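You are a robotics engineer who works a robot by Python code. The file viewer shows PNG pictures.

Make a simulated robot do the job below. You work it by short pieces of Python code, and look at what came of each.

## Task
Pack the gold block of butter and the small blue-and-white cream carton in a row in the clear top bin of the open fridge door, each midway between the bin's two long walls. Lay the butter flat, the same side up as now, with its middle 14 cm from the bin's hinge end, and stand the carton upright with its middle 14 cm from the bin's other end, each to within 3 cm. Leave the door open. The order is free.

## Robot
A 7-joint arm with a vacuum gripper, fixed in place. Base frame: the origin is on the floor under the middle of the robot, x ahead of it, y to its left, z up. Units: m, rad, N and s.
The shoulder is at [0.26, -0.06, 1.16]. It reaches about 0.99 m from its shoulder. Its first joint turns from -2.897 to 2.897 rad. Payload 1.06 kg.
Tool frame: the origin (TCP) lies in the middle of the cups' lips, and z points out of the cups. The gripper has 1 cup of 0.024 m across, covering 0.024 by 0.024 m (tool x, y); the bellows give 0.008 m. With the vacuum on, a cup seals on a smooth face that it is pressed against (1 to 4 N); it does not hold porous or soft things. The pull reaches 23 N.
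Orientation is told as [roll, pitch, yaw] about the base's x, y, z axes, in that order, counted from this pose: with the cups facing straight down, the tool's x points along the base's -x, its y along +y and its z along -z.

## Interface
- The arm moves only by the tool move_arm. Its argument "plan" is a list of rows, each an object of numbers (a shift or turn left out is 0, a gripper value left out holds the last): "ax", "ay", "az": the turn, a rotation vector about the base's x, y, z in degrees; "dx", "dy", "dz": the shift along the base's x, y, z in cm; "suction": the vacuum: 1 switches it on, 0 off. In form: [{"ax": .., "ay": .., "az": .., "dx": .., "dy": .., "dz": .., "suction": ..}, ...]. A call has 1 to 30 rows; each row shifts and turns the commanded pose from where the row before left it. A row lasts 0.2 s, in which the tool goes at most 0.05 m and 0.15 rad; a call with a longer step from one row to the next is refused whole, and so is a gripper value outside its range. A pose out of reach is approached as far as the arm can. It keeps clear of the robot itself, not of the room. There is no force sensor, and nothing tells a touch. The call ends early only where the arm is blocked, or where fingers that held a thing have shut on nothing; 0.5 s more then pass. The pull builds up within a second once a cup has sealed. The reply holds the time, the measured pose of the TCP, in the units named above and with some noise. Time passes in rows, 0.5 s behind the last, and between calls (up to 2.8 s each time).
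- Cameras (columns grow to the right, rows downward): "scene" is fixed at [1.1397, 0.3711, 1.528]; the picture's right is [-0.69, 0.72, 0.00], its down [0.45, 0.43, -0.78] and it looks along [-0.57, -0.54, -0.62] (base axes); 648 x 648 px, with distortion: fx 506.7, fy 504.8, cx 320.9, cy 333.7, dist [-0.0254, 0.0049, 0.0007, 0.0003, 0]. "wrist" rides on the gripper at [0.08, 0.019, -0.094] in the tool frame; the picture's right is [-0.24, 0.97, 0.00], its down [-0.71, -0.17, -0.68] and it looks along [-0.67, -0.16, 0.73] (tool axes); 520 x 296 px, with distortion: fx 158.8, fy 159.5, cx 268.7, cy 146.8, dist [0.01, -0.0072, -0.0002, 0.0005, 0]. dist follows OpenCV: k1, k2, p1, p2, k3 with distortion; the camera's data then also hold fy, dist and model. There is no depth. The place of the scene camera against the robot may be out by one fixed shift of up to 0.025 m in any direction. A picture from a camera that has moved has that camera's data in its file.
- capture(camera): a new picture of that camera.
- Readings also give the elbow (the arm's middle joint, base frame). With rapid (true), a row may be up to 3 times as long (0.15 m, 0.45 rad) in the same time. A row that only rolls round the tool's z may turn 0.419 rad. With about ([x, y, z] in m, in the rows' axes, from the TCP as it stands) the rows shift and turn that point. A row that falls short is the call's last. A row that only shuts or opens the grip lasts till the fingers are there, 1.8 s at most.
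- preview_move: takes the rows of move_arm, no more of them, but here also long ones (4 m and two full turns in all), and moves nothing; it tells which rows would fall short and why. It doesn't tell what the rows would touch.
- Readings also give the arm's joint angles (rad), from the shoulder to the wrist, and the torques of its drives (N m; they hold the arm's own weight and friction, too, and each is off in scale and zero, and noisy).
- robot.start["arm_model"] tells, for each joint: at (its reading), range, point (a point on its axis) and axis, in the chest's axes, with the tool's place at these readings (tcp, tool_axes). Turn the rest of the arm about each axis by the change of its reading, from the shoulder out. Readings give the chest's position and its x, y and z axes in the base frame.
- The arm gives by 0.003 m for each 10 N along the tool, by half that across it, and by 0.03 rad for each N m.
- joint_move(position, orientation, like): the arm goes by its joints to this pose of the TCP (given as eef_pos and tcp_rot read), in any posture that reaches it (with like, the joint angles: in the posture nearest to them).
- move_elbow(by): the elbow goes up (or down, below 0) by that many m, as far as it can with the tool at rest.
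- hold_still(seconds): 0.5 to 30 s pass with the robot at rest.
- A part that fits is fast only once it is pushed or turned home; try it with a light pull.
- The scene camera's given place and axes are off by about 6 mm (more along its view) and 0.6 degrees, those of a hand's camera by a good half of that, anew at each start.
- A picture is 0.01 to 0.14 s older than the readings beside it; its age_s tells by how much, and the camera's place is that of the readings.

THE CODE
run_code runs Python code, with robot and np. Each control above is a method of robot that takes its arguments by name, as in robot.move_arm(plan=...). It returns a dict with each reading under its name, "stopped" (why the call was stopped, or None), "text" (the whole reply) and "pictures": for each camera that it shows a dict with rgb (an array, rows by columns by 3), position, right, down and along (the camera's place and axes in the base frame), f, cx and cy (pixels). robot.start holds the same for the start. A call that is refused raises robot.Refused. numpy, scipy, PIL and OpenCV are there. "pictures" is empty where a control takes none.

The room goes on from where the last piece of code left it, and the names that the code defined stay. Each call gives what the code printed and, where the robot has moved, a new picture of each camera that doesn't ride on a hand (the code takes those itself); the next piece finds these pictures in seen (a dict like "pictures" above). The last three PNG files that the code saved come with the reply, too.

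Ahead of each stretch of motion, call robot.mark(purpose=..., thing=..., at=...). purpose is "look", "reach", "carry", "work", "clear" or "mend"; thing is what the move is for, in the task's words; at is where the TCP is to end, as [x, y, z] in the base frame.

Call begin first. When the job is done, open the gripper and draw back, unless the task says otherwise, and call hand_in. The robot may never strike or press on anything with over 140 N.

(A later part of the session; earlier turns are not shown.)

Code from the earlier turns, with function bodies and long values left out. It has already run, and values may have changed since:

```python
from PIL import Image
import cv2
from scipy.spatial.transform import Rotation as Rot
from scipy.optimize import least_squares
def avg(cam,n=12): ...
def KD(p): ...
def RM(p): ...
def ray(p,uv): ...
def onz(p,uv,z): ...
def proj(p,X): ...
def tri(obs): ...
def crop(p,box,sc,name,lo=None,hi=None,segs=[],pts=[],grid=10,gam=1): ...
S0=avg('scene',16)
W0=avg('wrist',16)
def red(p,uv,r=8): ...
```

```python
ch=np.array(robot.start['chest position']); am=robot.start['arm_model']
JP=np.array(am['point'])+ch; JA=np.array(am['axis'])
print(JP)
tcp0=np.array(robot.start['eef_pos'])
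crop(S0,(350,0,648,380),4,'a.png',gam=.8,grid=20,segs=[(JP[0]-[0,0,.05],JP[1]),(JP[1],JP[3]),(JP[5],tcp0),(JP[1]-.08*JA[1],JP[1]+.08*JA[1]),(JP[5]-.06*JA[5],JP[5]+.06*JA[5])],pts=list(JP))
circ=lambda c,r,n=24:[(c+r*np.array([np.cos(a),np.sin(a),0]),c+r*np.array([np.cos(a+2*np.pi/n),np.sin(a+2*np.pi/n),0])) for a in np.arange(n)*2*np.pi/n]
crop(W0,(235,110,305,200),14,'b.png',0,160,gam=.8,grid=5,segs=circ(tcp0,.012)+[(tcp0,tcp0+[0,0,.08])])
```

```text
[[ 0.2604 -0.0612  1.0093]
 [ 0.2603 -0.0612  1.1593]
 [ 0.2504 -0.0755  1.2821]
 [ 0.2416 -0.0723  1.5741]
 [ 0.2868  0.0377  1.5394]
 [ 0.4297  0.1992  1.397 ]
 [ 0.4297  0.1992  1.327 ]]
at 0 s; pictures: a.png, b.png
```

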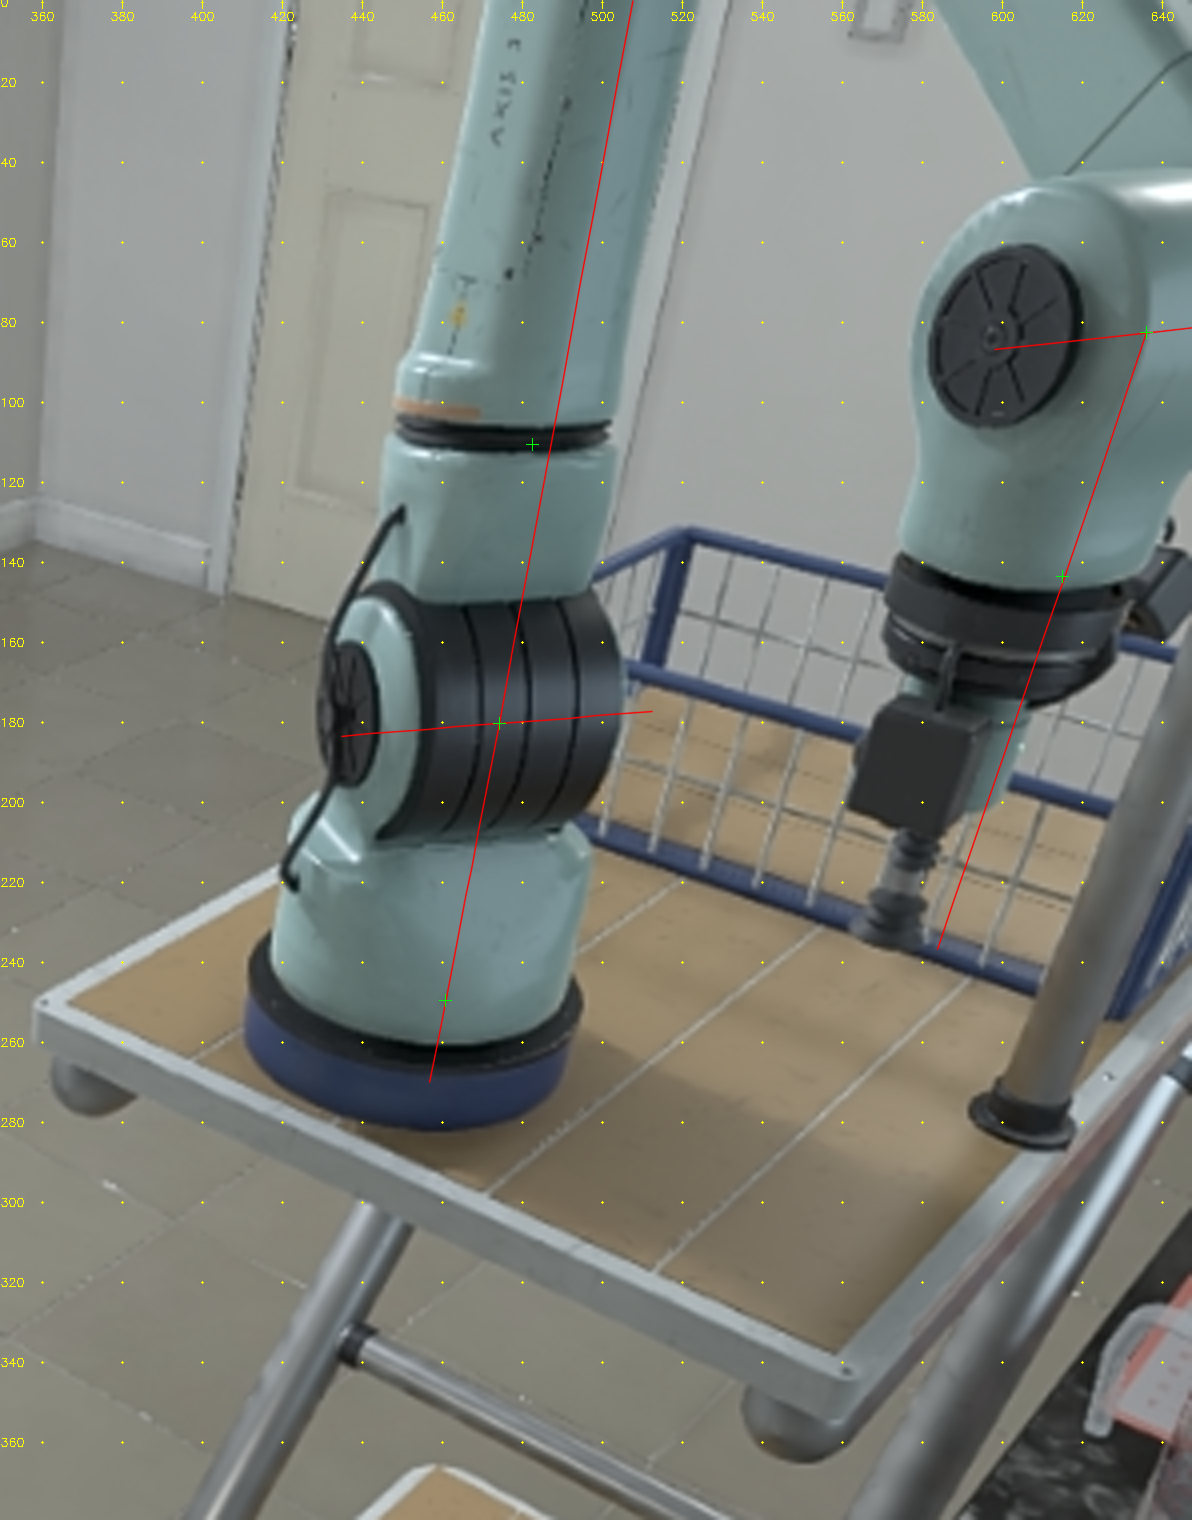

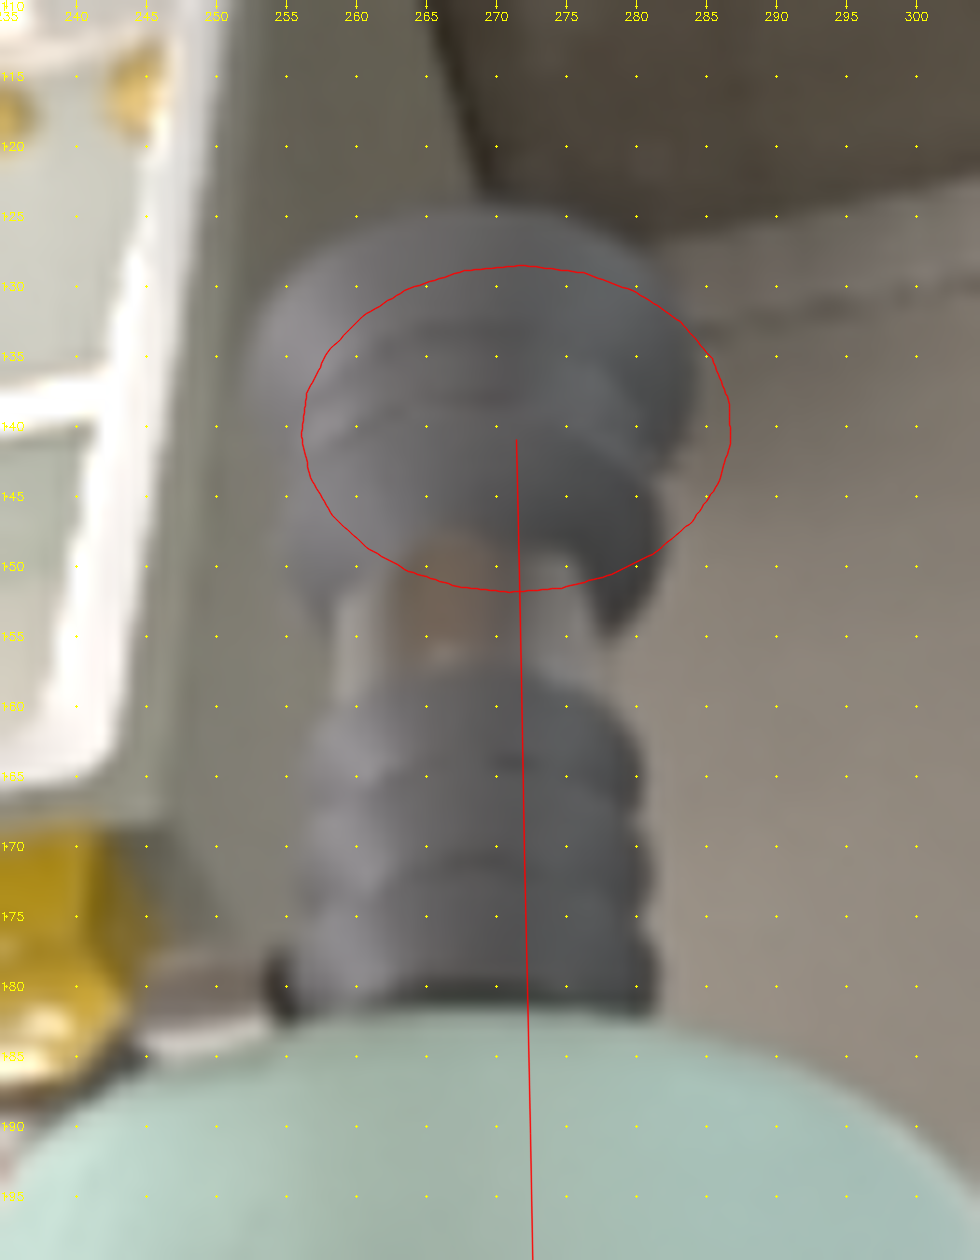

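```python
def corr(p,c):
    q=dict(p); R=RM(p); u,_,vt=np.linalg.svd(R); R=u@vt
    q['position']=np.array(p['position'])+R.T@c[:3]
    R2=Rot.from_rotvec(c[3:]).as_matrix()@R
    q['right'],q['down'],q['along']=R2; return q
PIC={'S':S0,'W0':W0}
known=[('S',(571.3,231.7),np.array([.4301,.2,1.1988]),.8),('W0',(268.3,136.6),np.array([.4302,.1995,1.1987]),1.)]
online=[('S',(475.2,104.5),JP[2],JA[2],1.),('S',(453.3,246),JP[0],JA[0],1.),('S',(435.5,178),JP[1],JA[1],1.),('S',(597.3,84),JP[5],JA[5],1.)]
PTS={'red':[('S',(48.3,280.0)),('W0',(109.95,203.15))],
'fcH':[('S',(120,303.5)),('W0',(129,187))],
'fcL':[('S',(301,446.5)),('W0',(246.5,168.3))],
'binTBH':[('S',(182,337)),('W0',(137.5,148.5))],
'binBFH':[('S',(215,373)),('W0',(159,132))],
'sun':[('S',(266.8,409.3)),('W0',(229.6,180.7))],
'b1':[('S',(253.8,388.7)),('W0',(216,180.3))],
'b2':[('S',(224.5,408.5)),('W0',(222.3,189.2))],
'b4':[('S',(296.3,420.8)),('W0',(240.4,177.3))],
'b4b':[('S',(296.5,436.7)),('W0',(241.5,168.2))],
}
def BA(verbose=True):
    names=list(PTS)
    X0=[tri([(PIC[c],uv) for c,uv in PTS[n]])[0] for n in names]
    def cams(x): return {k:corr(p,x[:6] if k[0]=='S' else x[6:12]) for k,p in PIC.items()}
    def f(x):
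        C=cams(x); r=[x[:3]/.015,x[3:6]/.007,x[6:9]/.003,x[9:12]/.004]
        for c,uv,X,s in known: r.append((proj(C[c],X)[0]-uv)/s)
        for c,uv,P,A,s in online:
            a,b=proj(C[c],[P-.05*A,P+.05*A]); d=(b-a)/np.linalg.norm(b-a); e=np.array(uv)-a; r.append([(d[0]*e[1]-d[1]*e[0])/s])
        for i,n in enumerate(names):
            for c,uv in PTS[n]: r.append((proj(C[c],x[12+3*i:15+3*i])[0]-uv)/.6)
        return np.concatenate(r)
    sol=least_squares(f,np.r_[np.zeros(12),np.ravel(X0)],x_scale=.01,loss='soft_l1',f_scale=2); x=sol.x; C=cams(x)
    sd=np.sqrt(np.diag(np.linalg.inv(sol.jac.T@sol.jac)))
    P={n:x[12+3*i:15+3*i] for i,n in enumerate(names)}
    if verbose:
        print('cal',x[:12].round(4),'cost',sol.cost)
        for c,uv,X,s in known: print(c,(proj(C[c],X)[0]-uv).round(1))
        for i,n in enumerate(names): print(n,P[n].round(4),sd[12+3*i:15+3*i].round(4),[tuple(np.round(proj(C[c],P[n])[0]-uv,1).tolist()) for c,uv in PTS[n]])
    return x[:12],C,P
cal,C,P=BA()
S=C['S']
zt=P['b4b'][2]; zb=P['sun'][2]
B=np.array([onz(S,u,zb) for u in [(253.8,388.7),(224.5,408.5),(266.7,443.5),(296.3,420.8)]]); print(B,B.mean(0),np.linalg.norm(B-np.roll(B,1,0),axis=1))
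Cb=np.array([onz(S,u,zt) for u in [(101,529),(140,527.5),(149,494)]]);print(Cb)
for h in [.09,.1,.11,.12]:
    print(h,np.array([onz(S,u,zt+h) for u in [(73.5,475),(118,474.5),(129,438.5),(87.5,438.5)]]).round(3).tolist(), onz(S,(99,448),zt+h+.012))
```

```text
cal [ 0.0048  0.0014 -0.0127  0.0117 -0.0071  0.0013  0.001   0.0034 -0.0004
  0.0004  0.0011  0.0028] cost 4.370434272313221
S [0.1 0.1]
W0 [0.  0.3]
red [ 0.8733 -0.6941  0.9238] [0.0038 0.0087 0.0051] [(-0.0, -0.1), (0.1, -0.1)]
fcH [ 0.7997 -0.5238  0.9058] [0.0033 0.0067 0.0046] [(-0.0, -0.0), (0.0, -0.0)]
fcL [0.8009 0.0211 0.9033] [0.0031 0.0026 0.0037] [(-0.0, -0.0), (0.0, -0.0)]
binTBH [ 0.6986 -0.4789  0.7774] [0.0033 0.0067 0.0055] [(0.1, 0.3), (-0.4, 0.3)]
binBFH [ 0.68   -0.3925  0.705 ] [0.0032 0.0061 0.006 ] [(0.1, 0.1), (-0.2, 0.2)]
sun [ 0.8088 -0.045   0.9446] [0.0031 0.0029 0.0034] [(0.0, 0.0), (-0.1, 0.1)]
b1 [ 0.7936 -0.0933  0.9452] [0.003  0.0031 0.0034] [(0.0, 0.0), (-0.1, 0.1)]
b2 [ 0.8536 -0.0936  0.9456] [0.0033 0.0034 0.0036] [(-0.1, -0.1), (0.3, -0.2)]
b4 [0.7946 0.0058 0.9463] [0.0031 0.0026 0.0034] [(-0.1, -0.1), (0.4, -0.2)]
b4b [0.7933 0.0037 0.9055] [0.0031 0.0027 0.0036] [(-0.0, -0.0), (0.0, -0.0)]
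[[ 0.7931708  -0.09389752  0.94457889]
 [ 0.85322008 -0.09409247  0.94457889]
 [ 0.85384255  0.00467351  0.94457889]
 [ 0.79363644  0.00497036  0.94457889]] [ 0.82346747 -0.04458653  0.94457889] [0.09886898 0.06004959 0.09876795 0.06020685]
[[ 1.08439709 -0.07354104  0.90554606]
 [ 1.04698035 -0.03774625  0.90554606]
 [ 1.01031123 -0.07398788  0.90554606]]
0.09 [[1.08, -0.101, 0.996], [1.041, -0.062, 0.996], [1.001, -0.103, 0.996], [1.04, -0.143, 0.996]] [ 1.03949452 -0.10633571  1.00754606]
0.1 [[1.082, -0.092, 1.006], [1.043, -0.053, 1.006], [1.004, -0.094, 1.006], [1.042, -0.134, 1.006]] [ 1.04148053 -0.09707494  1.01754606]
0.11 [[1.083, -0.083, 1.016], [1.045, -0.045, 1.016], [1.006, -0.085, 1.016], [1.044, -0.124, 1.016]] [ 1.04346654 -0.08781417  1.02754606]
0.12 [[1.084, -0.075, 1.026], [1.047, -0.037, 1.026], [1.009, -0.076, 1.026], [1.046, -0.114, 1.026]] [ 1.04545255 -0.07855339  1.03754606]
at 0 s; pictures: none, as the robot has not moved
```

```python
def binc(b):
    x,y,th,L,Wd,z0,z1=b; u=np.array([np.cos(th),np.sin(th),0]); v=np.array([np.sin(th),-np.cos(th),0]); o=np.array([x,y,0])
    return {t+f+e:o+u*L*(e=='E')+v*Wd*(f=='F')+[0,0,z1 if t=='T' else z0] for t in 'TB' for f in 'BF' for e in 'HE'}
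def boxsegs(c):
    ks=list(c); return [(c[a],c[b]) for i,a in enumerate(ks) for b in ks[:i] if sum(x!=y for x,y in zip(a,b))==1]
bo=[('S','TBH',(182,337)),('S','TFH',(212,352)),('S','TBE',(291,258)),('S','TFE',(318.5,268)),('S','BFH',(215,373.5)),('S','BFE',(318,290)),('W0','TBH',(137.5,148.5)),('W0','BFH',(159,132)),('W0','BBH',(144.5,139))]
sol=least_squares(lambda b:np.concatenate([proj(C[c],binc(b)[k])[0]-uv for c,k,uv in bo]),[.7,-.48,np.radians(195),.42,.09,.705,.777])
bb=sol.x; print(bb,np.degrees(bb[2]),sol.fun.round(1)); print(binc(bb))
crop(C['S'],(125,195,330,385),7,'a.png',70,170,segs=boxsegs(binc(bb)))
crop(C['W0'],(0,30,200,200),7,'b.png',70,170,segs=boxsegs(binc(bb)))
for uv in [(135,296),(148,302),(284,208),(296,212),(160,303),(296,217)]: print(uv,onz(S,uv,.905),onz(S,uv,.89))
print('platform',tri([(C['S'],(359,250)),(C['W0'],(53,80))]), onz(S,(566,344),.965),onz(S,(605,279),.965))
```

```text
[ 0.69717151 -0.48234701  3.30667534  0.43238287  0.09498167  0.70608712
  0.77594143] 189.4585412393758 [-0.1 -0.2 -0.4 -0.3  0.1  0.7 -0.3  0.4  0.5  0.4  0.2 -1.1 -1.1  0.
  0.6  0.4  0.7 -0.5]
{'TBH': array([ 0.69717151, -0.48234701,  0.77594143]), 'TBE': array([ 0.27066698, -0.55340218,  0.77594143]), 'TFH': array([ 0.6815628 , -0.38865665,  0.77594143]), 'TFE': array([ 0.25505827, -0.45971181,  0.77594143]), 'BBH': array([ 0.69717151, -0.48234701,  0.70608712]), 'BBE': array([ 0.27066698, -0.55340218,  0.70608712]), 'BFH': array([ 0.6815628 , -0.38865665,  0.70608712]), 'BFE': array([ 0.25505827, -0.45971181,  0.70608712])}
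(135, 296) [ 0.76240238 -0.52642849  0.905     ] [ 0.75330915 -0.54806291  0.89      ]
(148, 302) [ 0.75511765 -0.48623725  0.905     ] [ 0.74585092 -0.50691447  0.89      ]
(284, 208) [ 0.23782817 -0.6104759   0.905     ] [ 0.21624162 -0.634112    0.89      ]
(296, 212) [ 0.23231475 -0.56749633  0.905     ] [ 0.21059689 -0.59010883  0.89      ]
(160, 303) [ 0.73946179 -0.4644547   0.905     ] [ 0.7298222  -0.48461315  0.89      ]
(296, 217) [ 0.25421193 -0.5452336   0.905     ] [ 0.23301558 -0.56731588  0.89      ]
platform (array([ 0.36617845, -0.2310172 ,  0.97314461]), [array([-0.2, -0.6]), array([ 0.9, -0.2])]) [0.35669124 0.23528436 0.965     ] [0.09162354 0.2087372  0.965     ]
at 0 s; pictures: a.png, b.png
```

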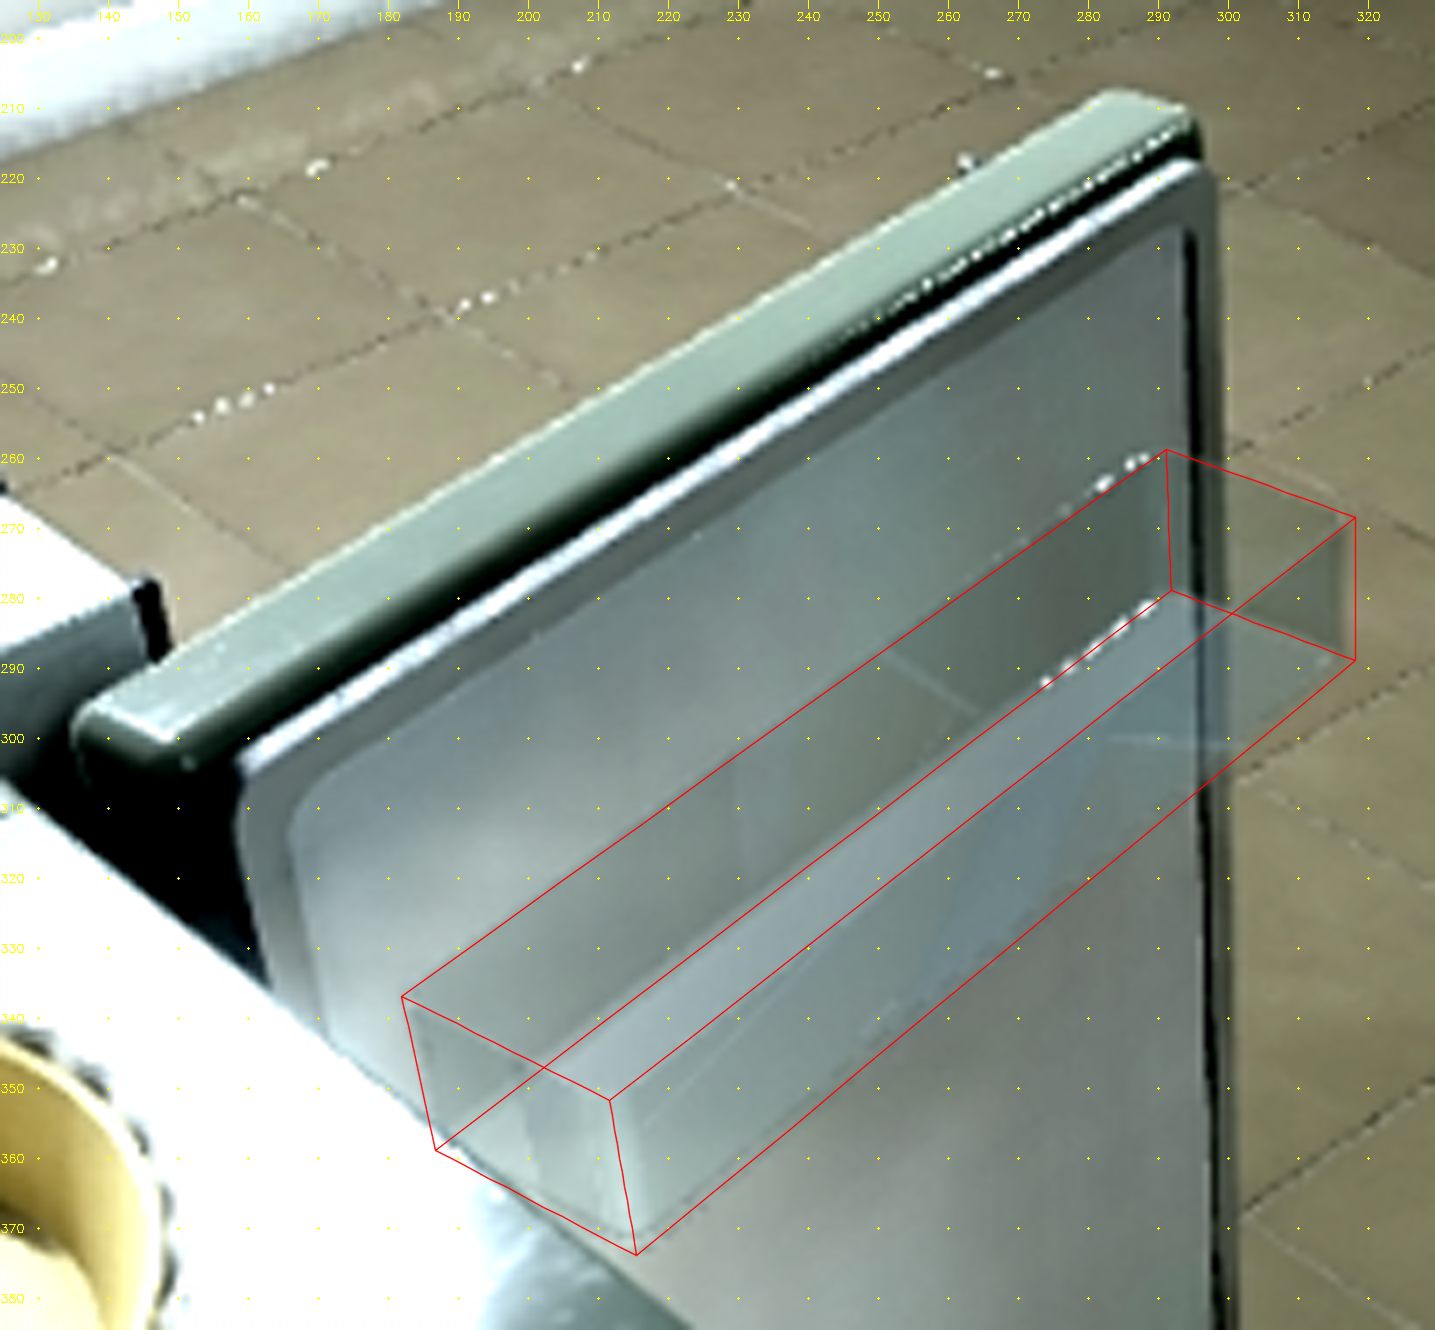

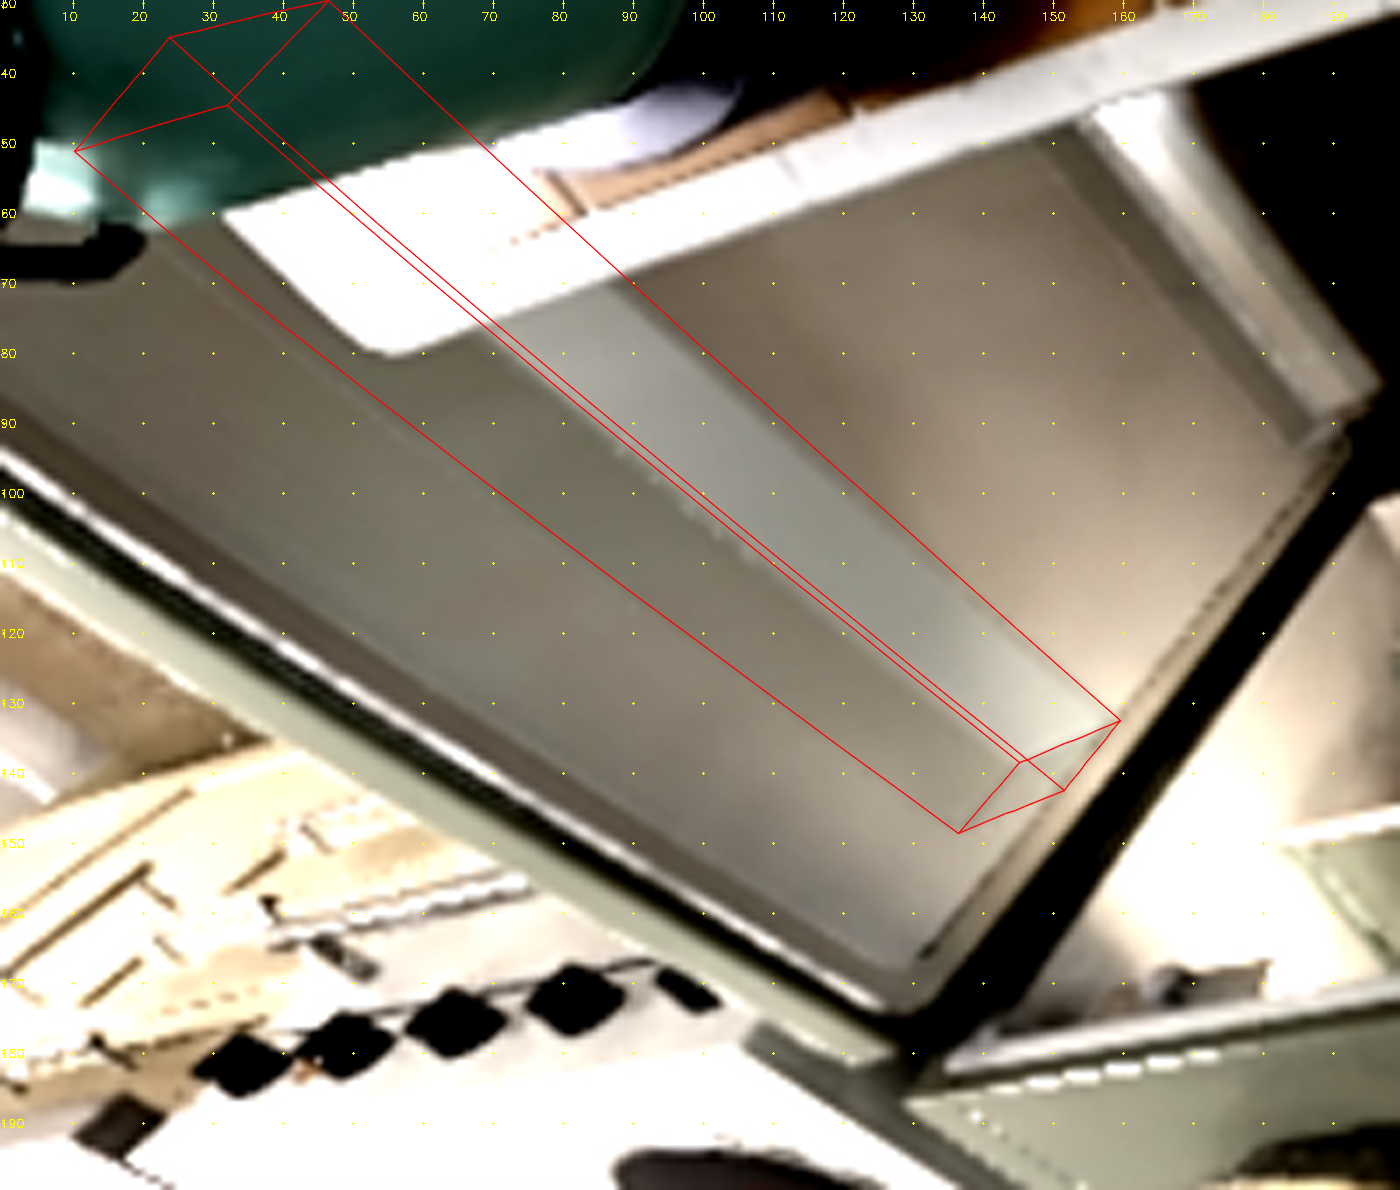

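```python
t0=np.array([.4301,.2,1.1988])
sg=circ(t0+[0,0,.128],.04)+circ(t0+[0,0,.105],.04)+circ(t0+[0,0,.145],.043)+circ(t0+[0,0,.045],.02)+circ(t0,.012)
crop(S,(540,30,648,250),6,'a.png',gam=.7,segs=sg)
jc=np.array([.905,-.035,.9055]); print(onz(S,(217,477.5),.9055),[onz(S,(213.7,434),z) for z in (.96,.97,.98)])
u=np.array([np.cos(bb[2]),np.sin(bb[2]),0]); v=np.array([u[1],-u[0],0]); o=np.array([bb[0],bb[1],0])
tb=o+u*.143+v*bb[4]/2; tc=o+u*(bb[3]-.143)+v*bb[4]/2; print(tb,tc)
def longrows(wps,p0,y0):
    rows=[];p=np.array(p0);y=y0
    for q,yy in wps:
        d=(np.array(q)-p)*100; rows.append(dict(dx=d[0],dy=d[1],dz=d[2],az=yy-y)); p=np.array(q);y=yy
    return rows
r=robot.preview_move(plan=longrows([([.8235,-.0446,1.0],0),([.8235,-.0446,.943],0),([.8235,-.0446,1.0],0),(tb+[0,0,.95],-80),(tb+[0,0,.75],-80),(tb+[0,0,1.0],-80),([1.047,-.074,1.1],-35),([1.047,-.074,1.04],-35),([1.047,-.074,1.16],-35),([.6,-.3,1.16],-60),(tc+[0,0,1.0],-70),(tc+[0,0,.845],-70)],t0,0))
print(r['text'])
```

```text
[ 0.92648915 -0.02636229  0.9055    ] [array([ 0.90268277, -0.05371969,  0.96      ]), array([ 0.90688456, -0.04614025,  0.97      ]), array([ 0.91108635, -0.03856081,  0.98      ])]
[ 0.54831127 -0.45900158  0.        ] [ 0.40391851 -0.48305724  0.        ]
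would fall short: row 7, 9 (row 7: the arm is stretched; short by 0.011 m and 0.017 rad; another posture of the arm reaches the last pose)
at 0 s; pictures: scene, a.png
```

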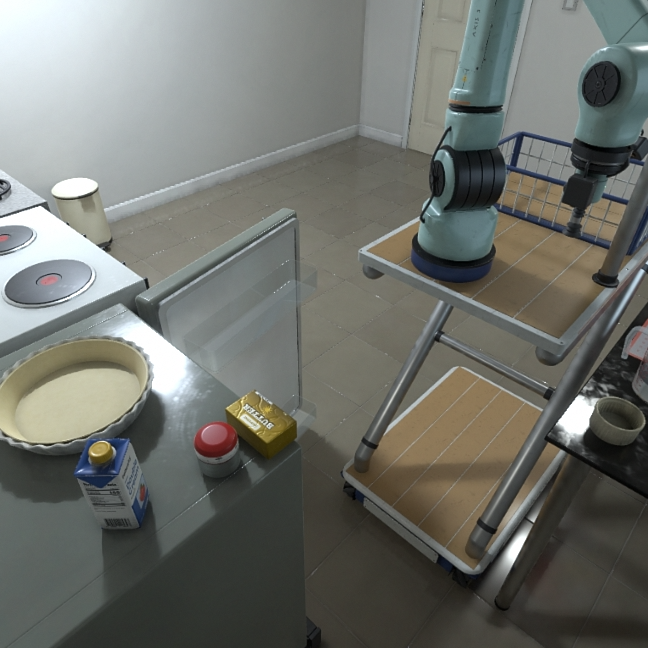

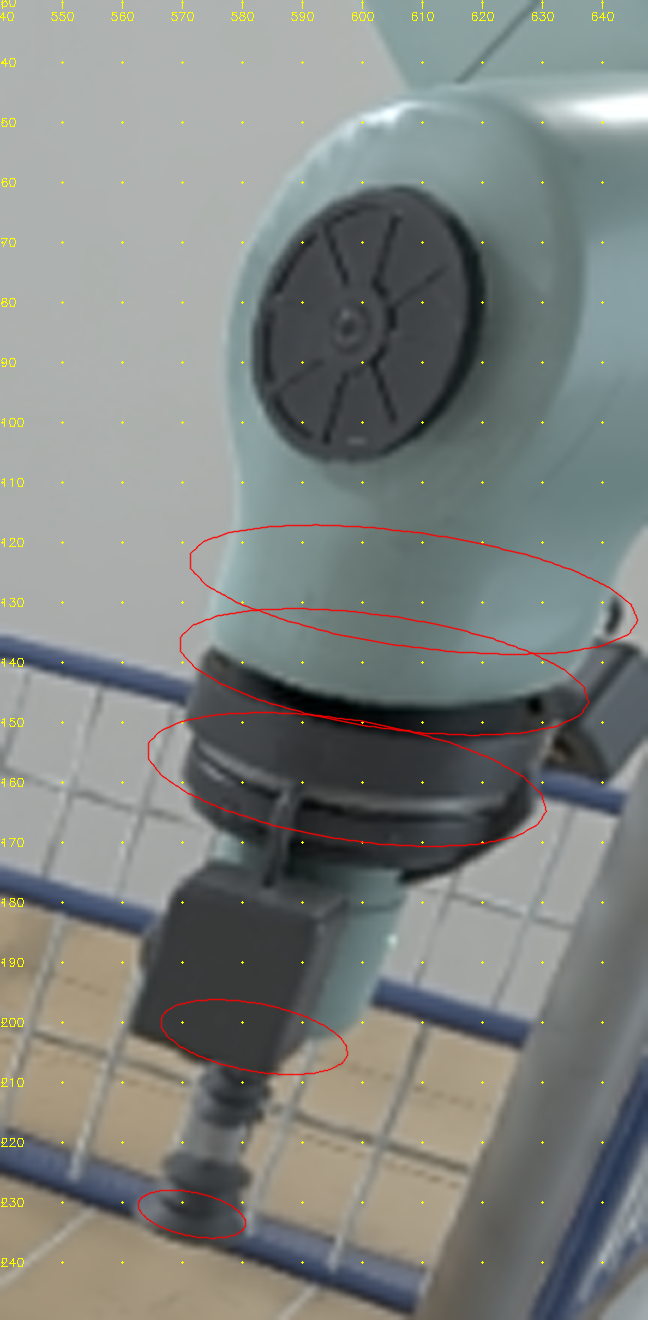

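```python
from scipy.interpolate import BSpline
from scipy.spatial.transform import Slerp
cmd={'p':t0.copy(),'R':Rot.identity()}
def yawR(y): return Rot.from_euler('z',y,degrees=True)
def mkpath(ctrl,R1=None,vmax=.045,rot=(0,1),suction=None,nmin=2,ramp=2.5):
    pts=np.array([cmd['p']]+[np.array(c,float) for c in ctrl]); k=min(3,len(pts)-1); n=len(pts)
    sp=BSpline(np.r_[[0]*k,np.linspace(0,1,n-k+1),[1]*k],pts,k); Q=sp(np.linspace(0,1,600))
    s=np.r_[0,np.cumsum(np.linalg.norm(np.diff(Q,axis=0),axis=1))]; L=s[-1]
    R1=cmd['R'] if R1 is None else R1; sl=Slerp([0,1],Rot.concatenate([cmd['R'],R1]))
    for N in range(nmin,31):
        i=np.arange(N)+.5; w=np.minimum(1,np.minimum(i,N-i)/ramp); f=np.r_[0,np.cumsum(w)]/w.sum()
        Pp=np.array([np.interp(f*L,s,Q[:,j]) for j in range(3)]).T
        g=np.clip((f-rot[0])/(rot[1]-rot[0]),0,1); Rs=sl(g)
        dp=np.diff(Pp,axis=0); dr=(Rs[1:]*Rs[:-1].inv()).as_rotvec()
        if np.linalg.norm(dp,axis=1).max()<=vmax and np.linalg.norm(dr,axis=1).max()<=.14: break
    else: raise Exception('too long')
    rows=[dict(zip(['dx','dy','dz','ax','ay','az'],map(float,np.r_[a*100,np.degrees(b)]))) for a,b in zip(dp,dr)]
    if suction is not None: rows[0]['suction']=suction
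    return rows,Pp,R1
def go(ctrl,R1=None,**kw):
    rows,Pp,R1=mkpath(ctrl,R1,**kw)
    r=robot.move_arm(plan=rows); cmd['p']=Pp[-1].copy(); cmd['R']=R1
    print(len(rows),'rows; cmd',cmd['p'].round(4),'stopped',r['stopped']); print(r['text']); return r
pb=np.array([.8235,-.0446,.9455])
robot.mark(purpose='reach',thing='gold block of butter',at=pb.tolist())
r1=go([[.70,.03,1.15],pb+[0,0,.12],pb+[0,0,.04]],yawR(60))
S1=avg('scene',8); W1=avg('wrist',12)
print(W1['position'])
crop(corr(W1,cal[6:]),(0,0,520,296),3,'a.png',gam=.8,grid=20,pts=list(B))
crop(corr(S1,cal[:6]),(150,200,350,480),5,'b.png',gam=.8,segs=circ(cmd['p'],.012))
```

```text
15 rows; cmd [ 0.8235 -0.0446  0.9855] stopped None
t: 4.2
eef_pos: [0.8252, -0.0435, 0.9858]
tcp_rot: [0.0, -0.001, 1.048]
joint angles: [-0.175, 0.716, -0.035, 1.749, 0.037, 0.677, -0.929]
joint torques: [0.46, -25.07, -0.83, -6.13, -0.5, 0.04, 0.0]
elbow: [0.5585, -0.0081, 1.4483]
joints allow a turn about the tool's z of: [4.712, -2.967]
chest position: [0.2617, -0.0013, 1.1587]
chest axes: [[1.0, 0.0, -0.0012], [0.0, 1.0, 0.0001], [0.0012, -0.0001, 1.0]]
[ 0.7677 -0.1041  1.0787]
at 4 s; pictures: scene, a.png, b.png
```

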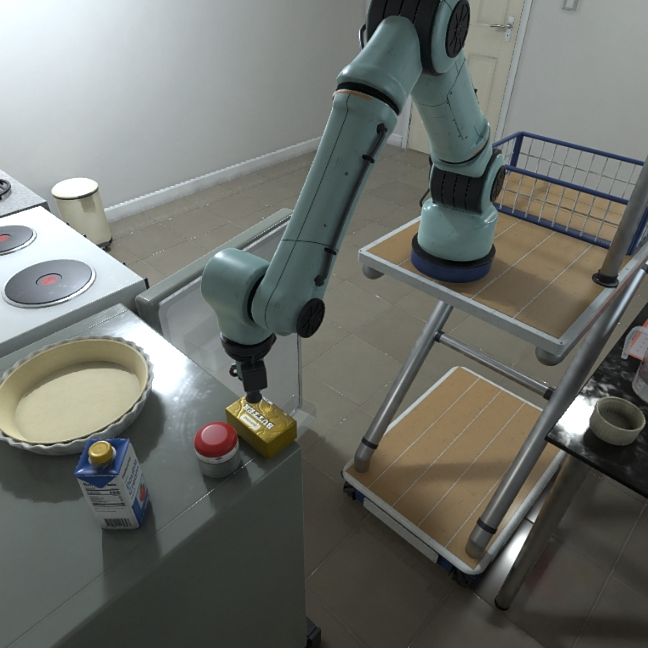

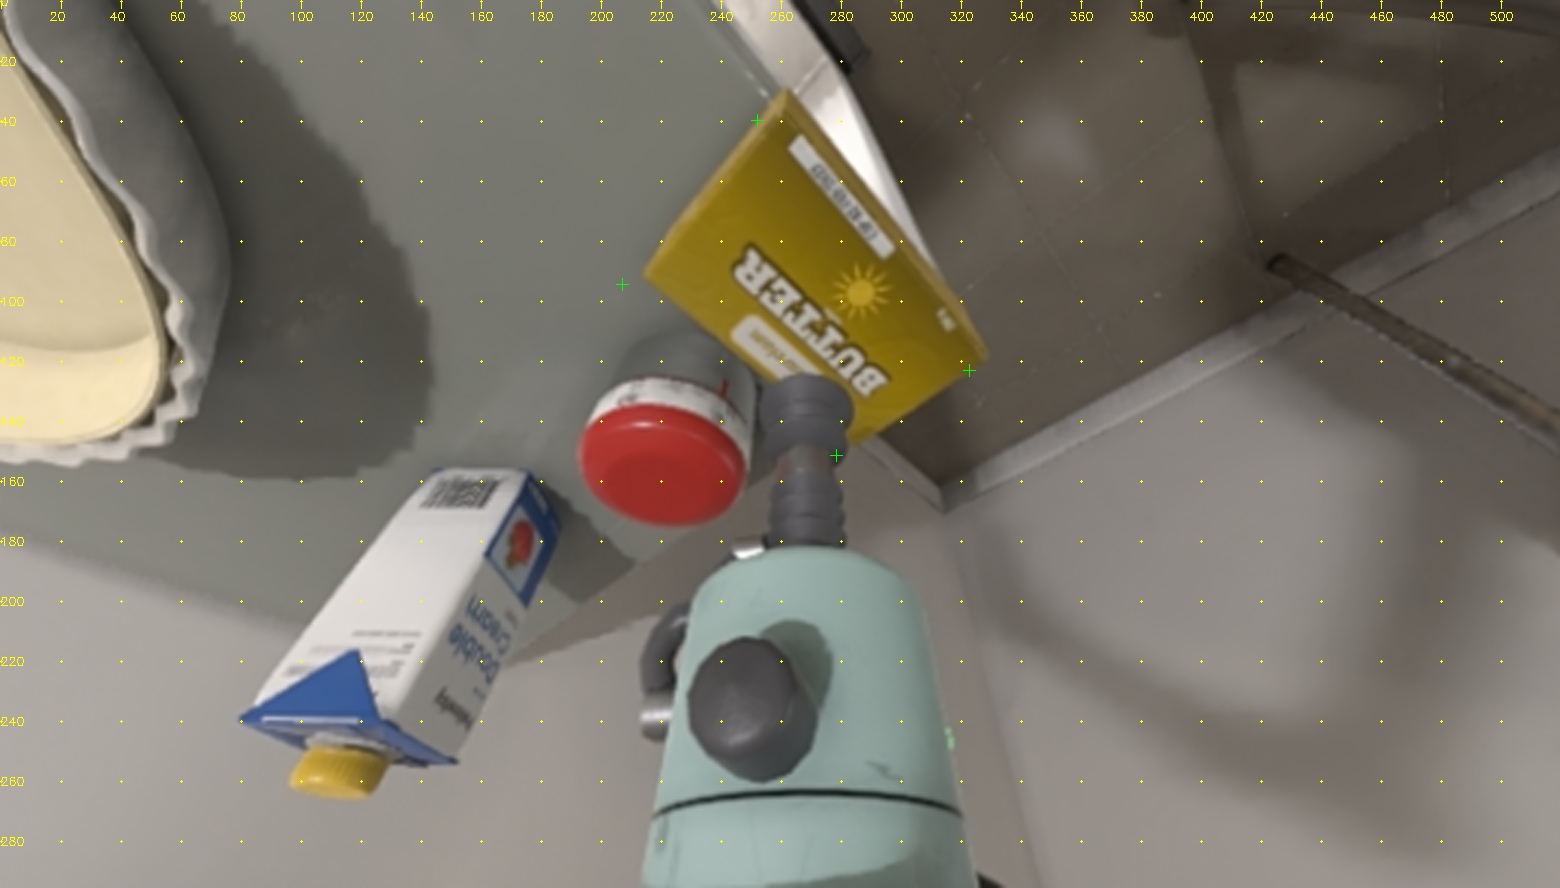

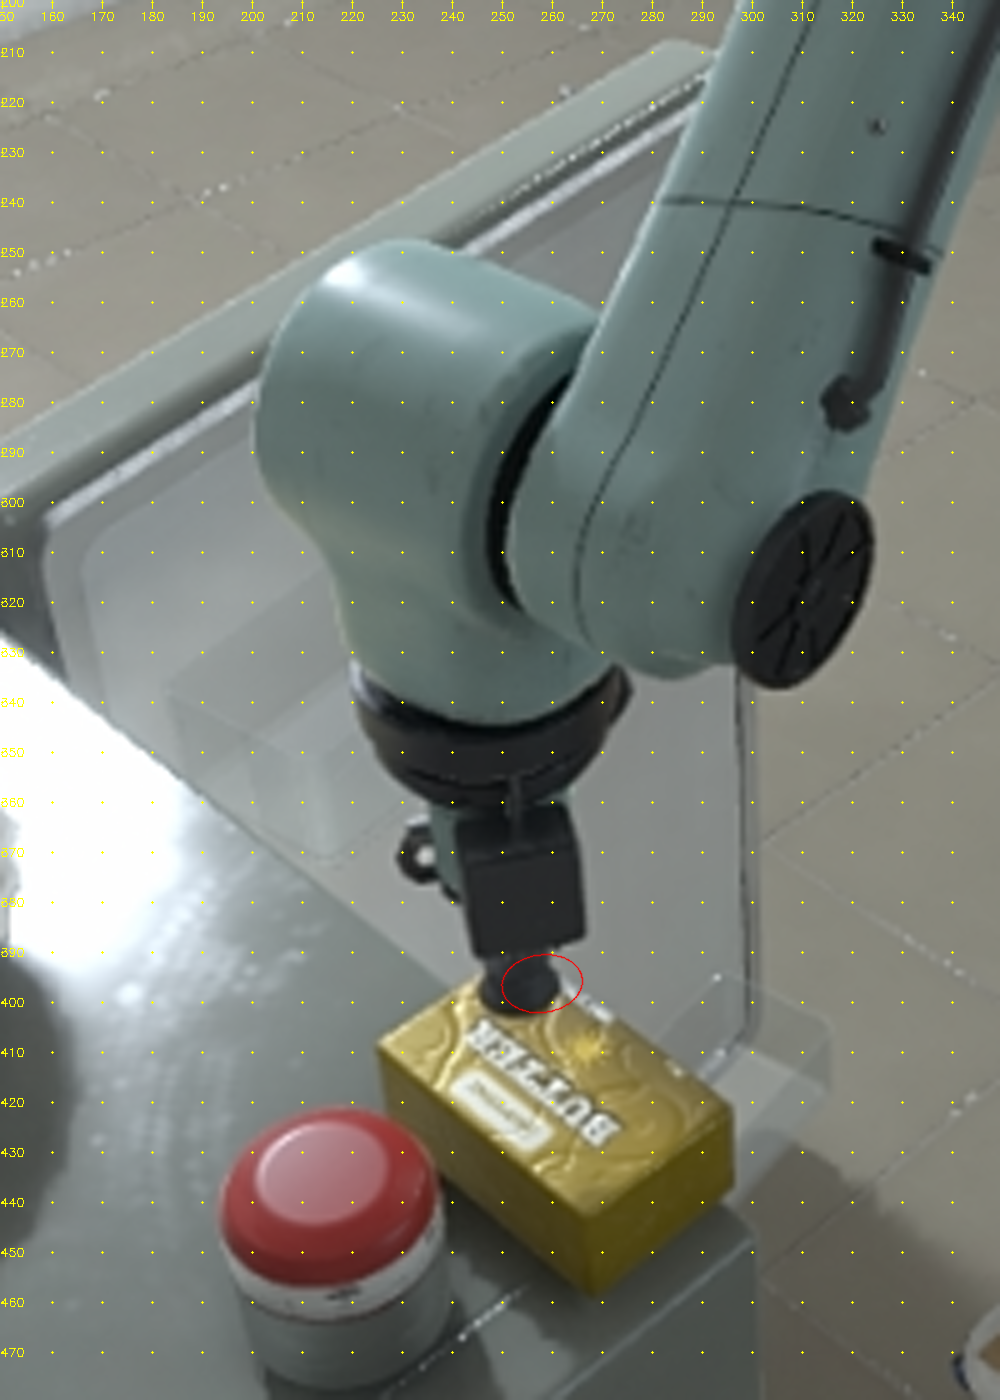

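```python
crop(W1,(205,20,340,160),10,'a.png',gam=.8)
crop(W1,(70,145,200,275),11,'b.png',gam=.8)
crop(S1,(215,290,335,410),11,'c.png',gam=.6)
def FK(q,ch=np.array([.26,0,1.16]),A=np.eye(3)):
    R=np.eye(3);t=np.zeros(3);Ps=[];As=[]
    for i in range(7):
        p=np.array(am['point'][i]);a=np.array(am['axis'][i]);a=a/np.linalg.norm(a)
        Ps.append(R@p+t);As.append(R@a)
        Ri=Rot.from_rotvec(a*(q[i]-am['at'][i])).as_matrix()
        t=R@(p-Ri@p)+t;R=R@Ri
    return ch+(R@np.array(am['tcp'])+t)@A,A.T@R@np.array(am['tool_axes']).T,ch+np.array(Ps)@A,np.array(As)@A
def FKr(r): return FK(r['joint angles'],np.array(r['chest position']),np.array(r['chest axes']))
print(FKr(r1)[0],FKr(robot.start)[0])
def tcp_from_cam(w):
    R=RM(w).T@np.linalg.inv(RM(W0).T); return w['position']-R@np.array([-.08,.019,.094]),np.degrees(Rot.from_matrix(R).as_euler('xyz'))
print(tcp_from_cam(W0),tcp_from_cam(W1))
for q4 in [.035,.1,.2,.3,.4,.5]:
    q=[0,1.3,0,q4,0,1.4,0]; f=FK(q); print(q4,np.linalg.norm(f[2][5]-f[2][1]))
```

```text
[ 0.82413697 -0.04513524  0.98591493] [0.42996409 0.19917788 1.19889139]
(array([0.4303, 0.1993, 1.1985]), array([ 8.65706464e-16,  0.00000000e+00, -1.52977488e-16])) (array([ 0.82411751, -0.04428798,  0.98468785]), array([-1.75294510e-02,  1.12703427e-02,  6.00608002e+01]))
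0.035 0.7844181511687611
0.1 0.7861235784918185
0.2 0.787143618709308
0.3 0.7862178487397826
0.4 0.7833486591814626
0.5 0.7785434614012251
at 4 s; pictures: a.png, b.png, c.png
```

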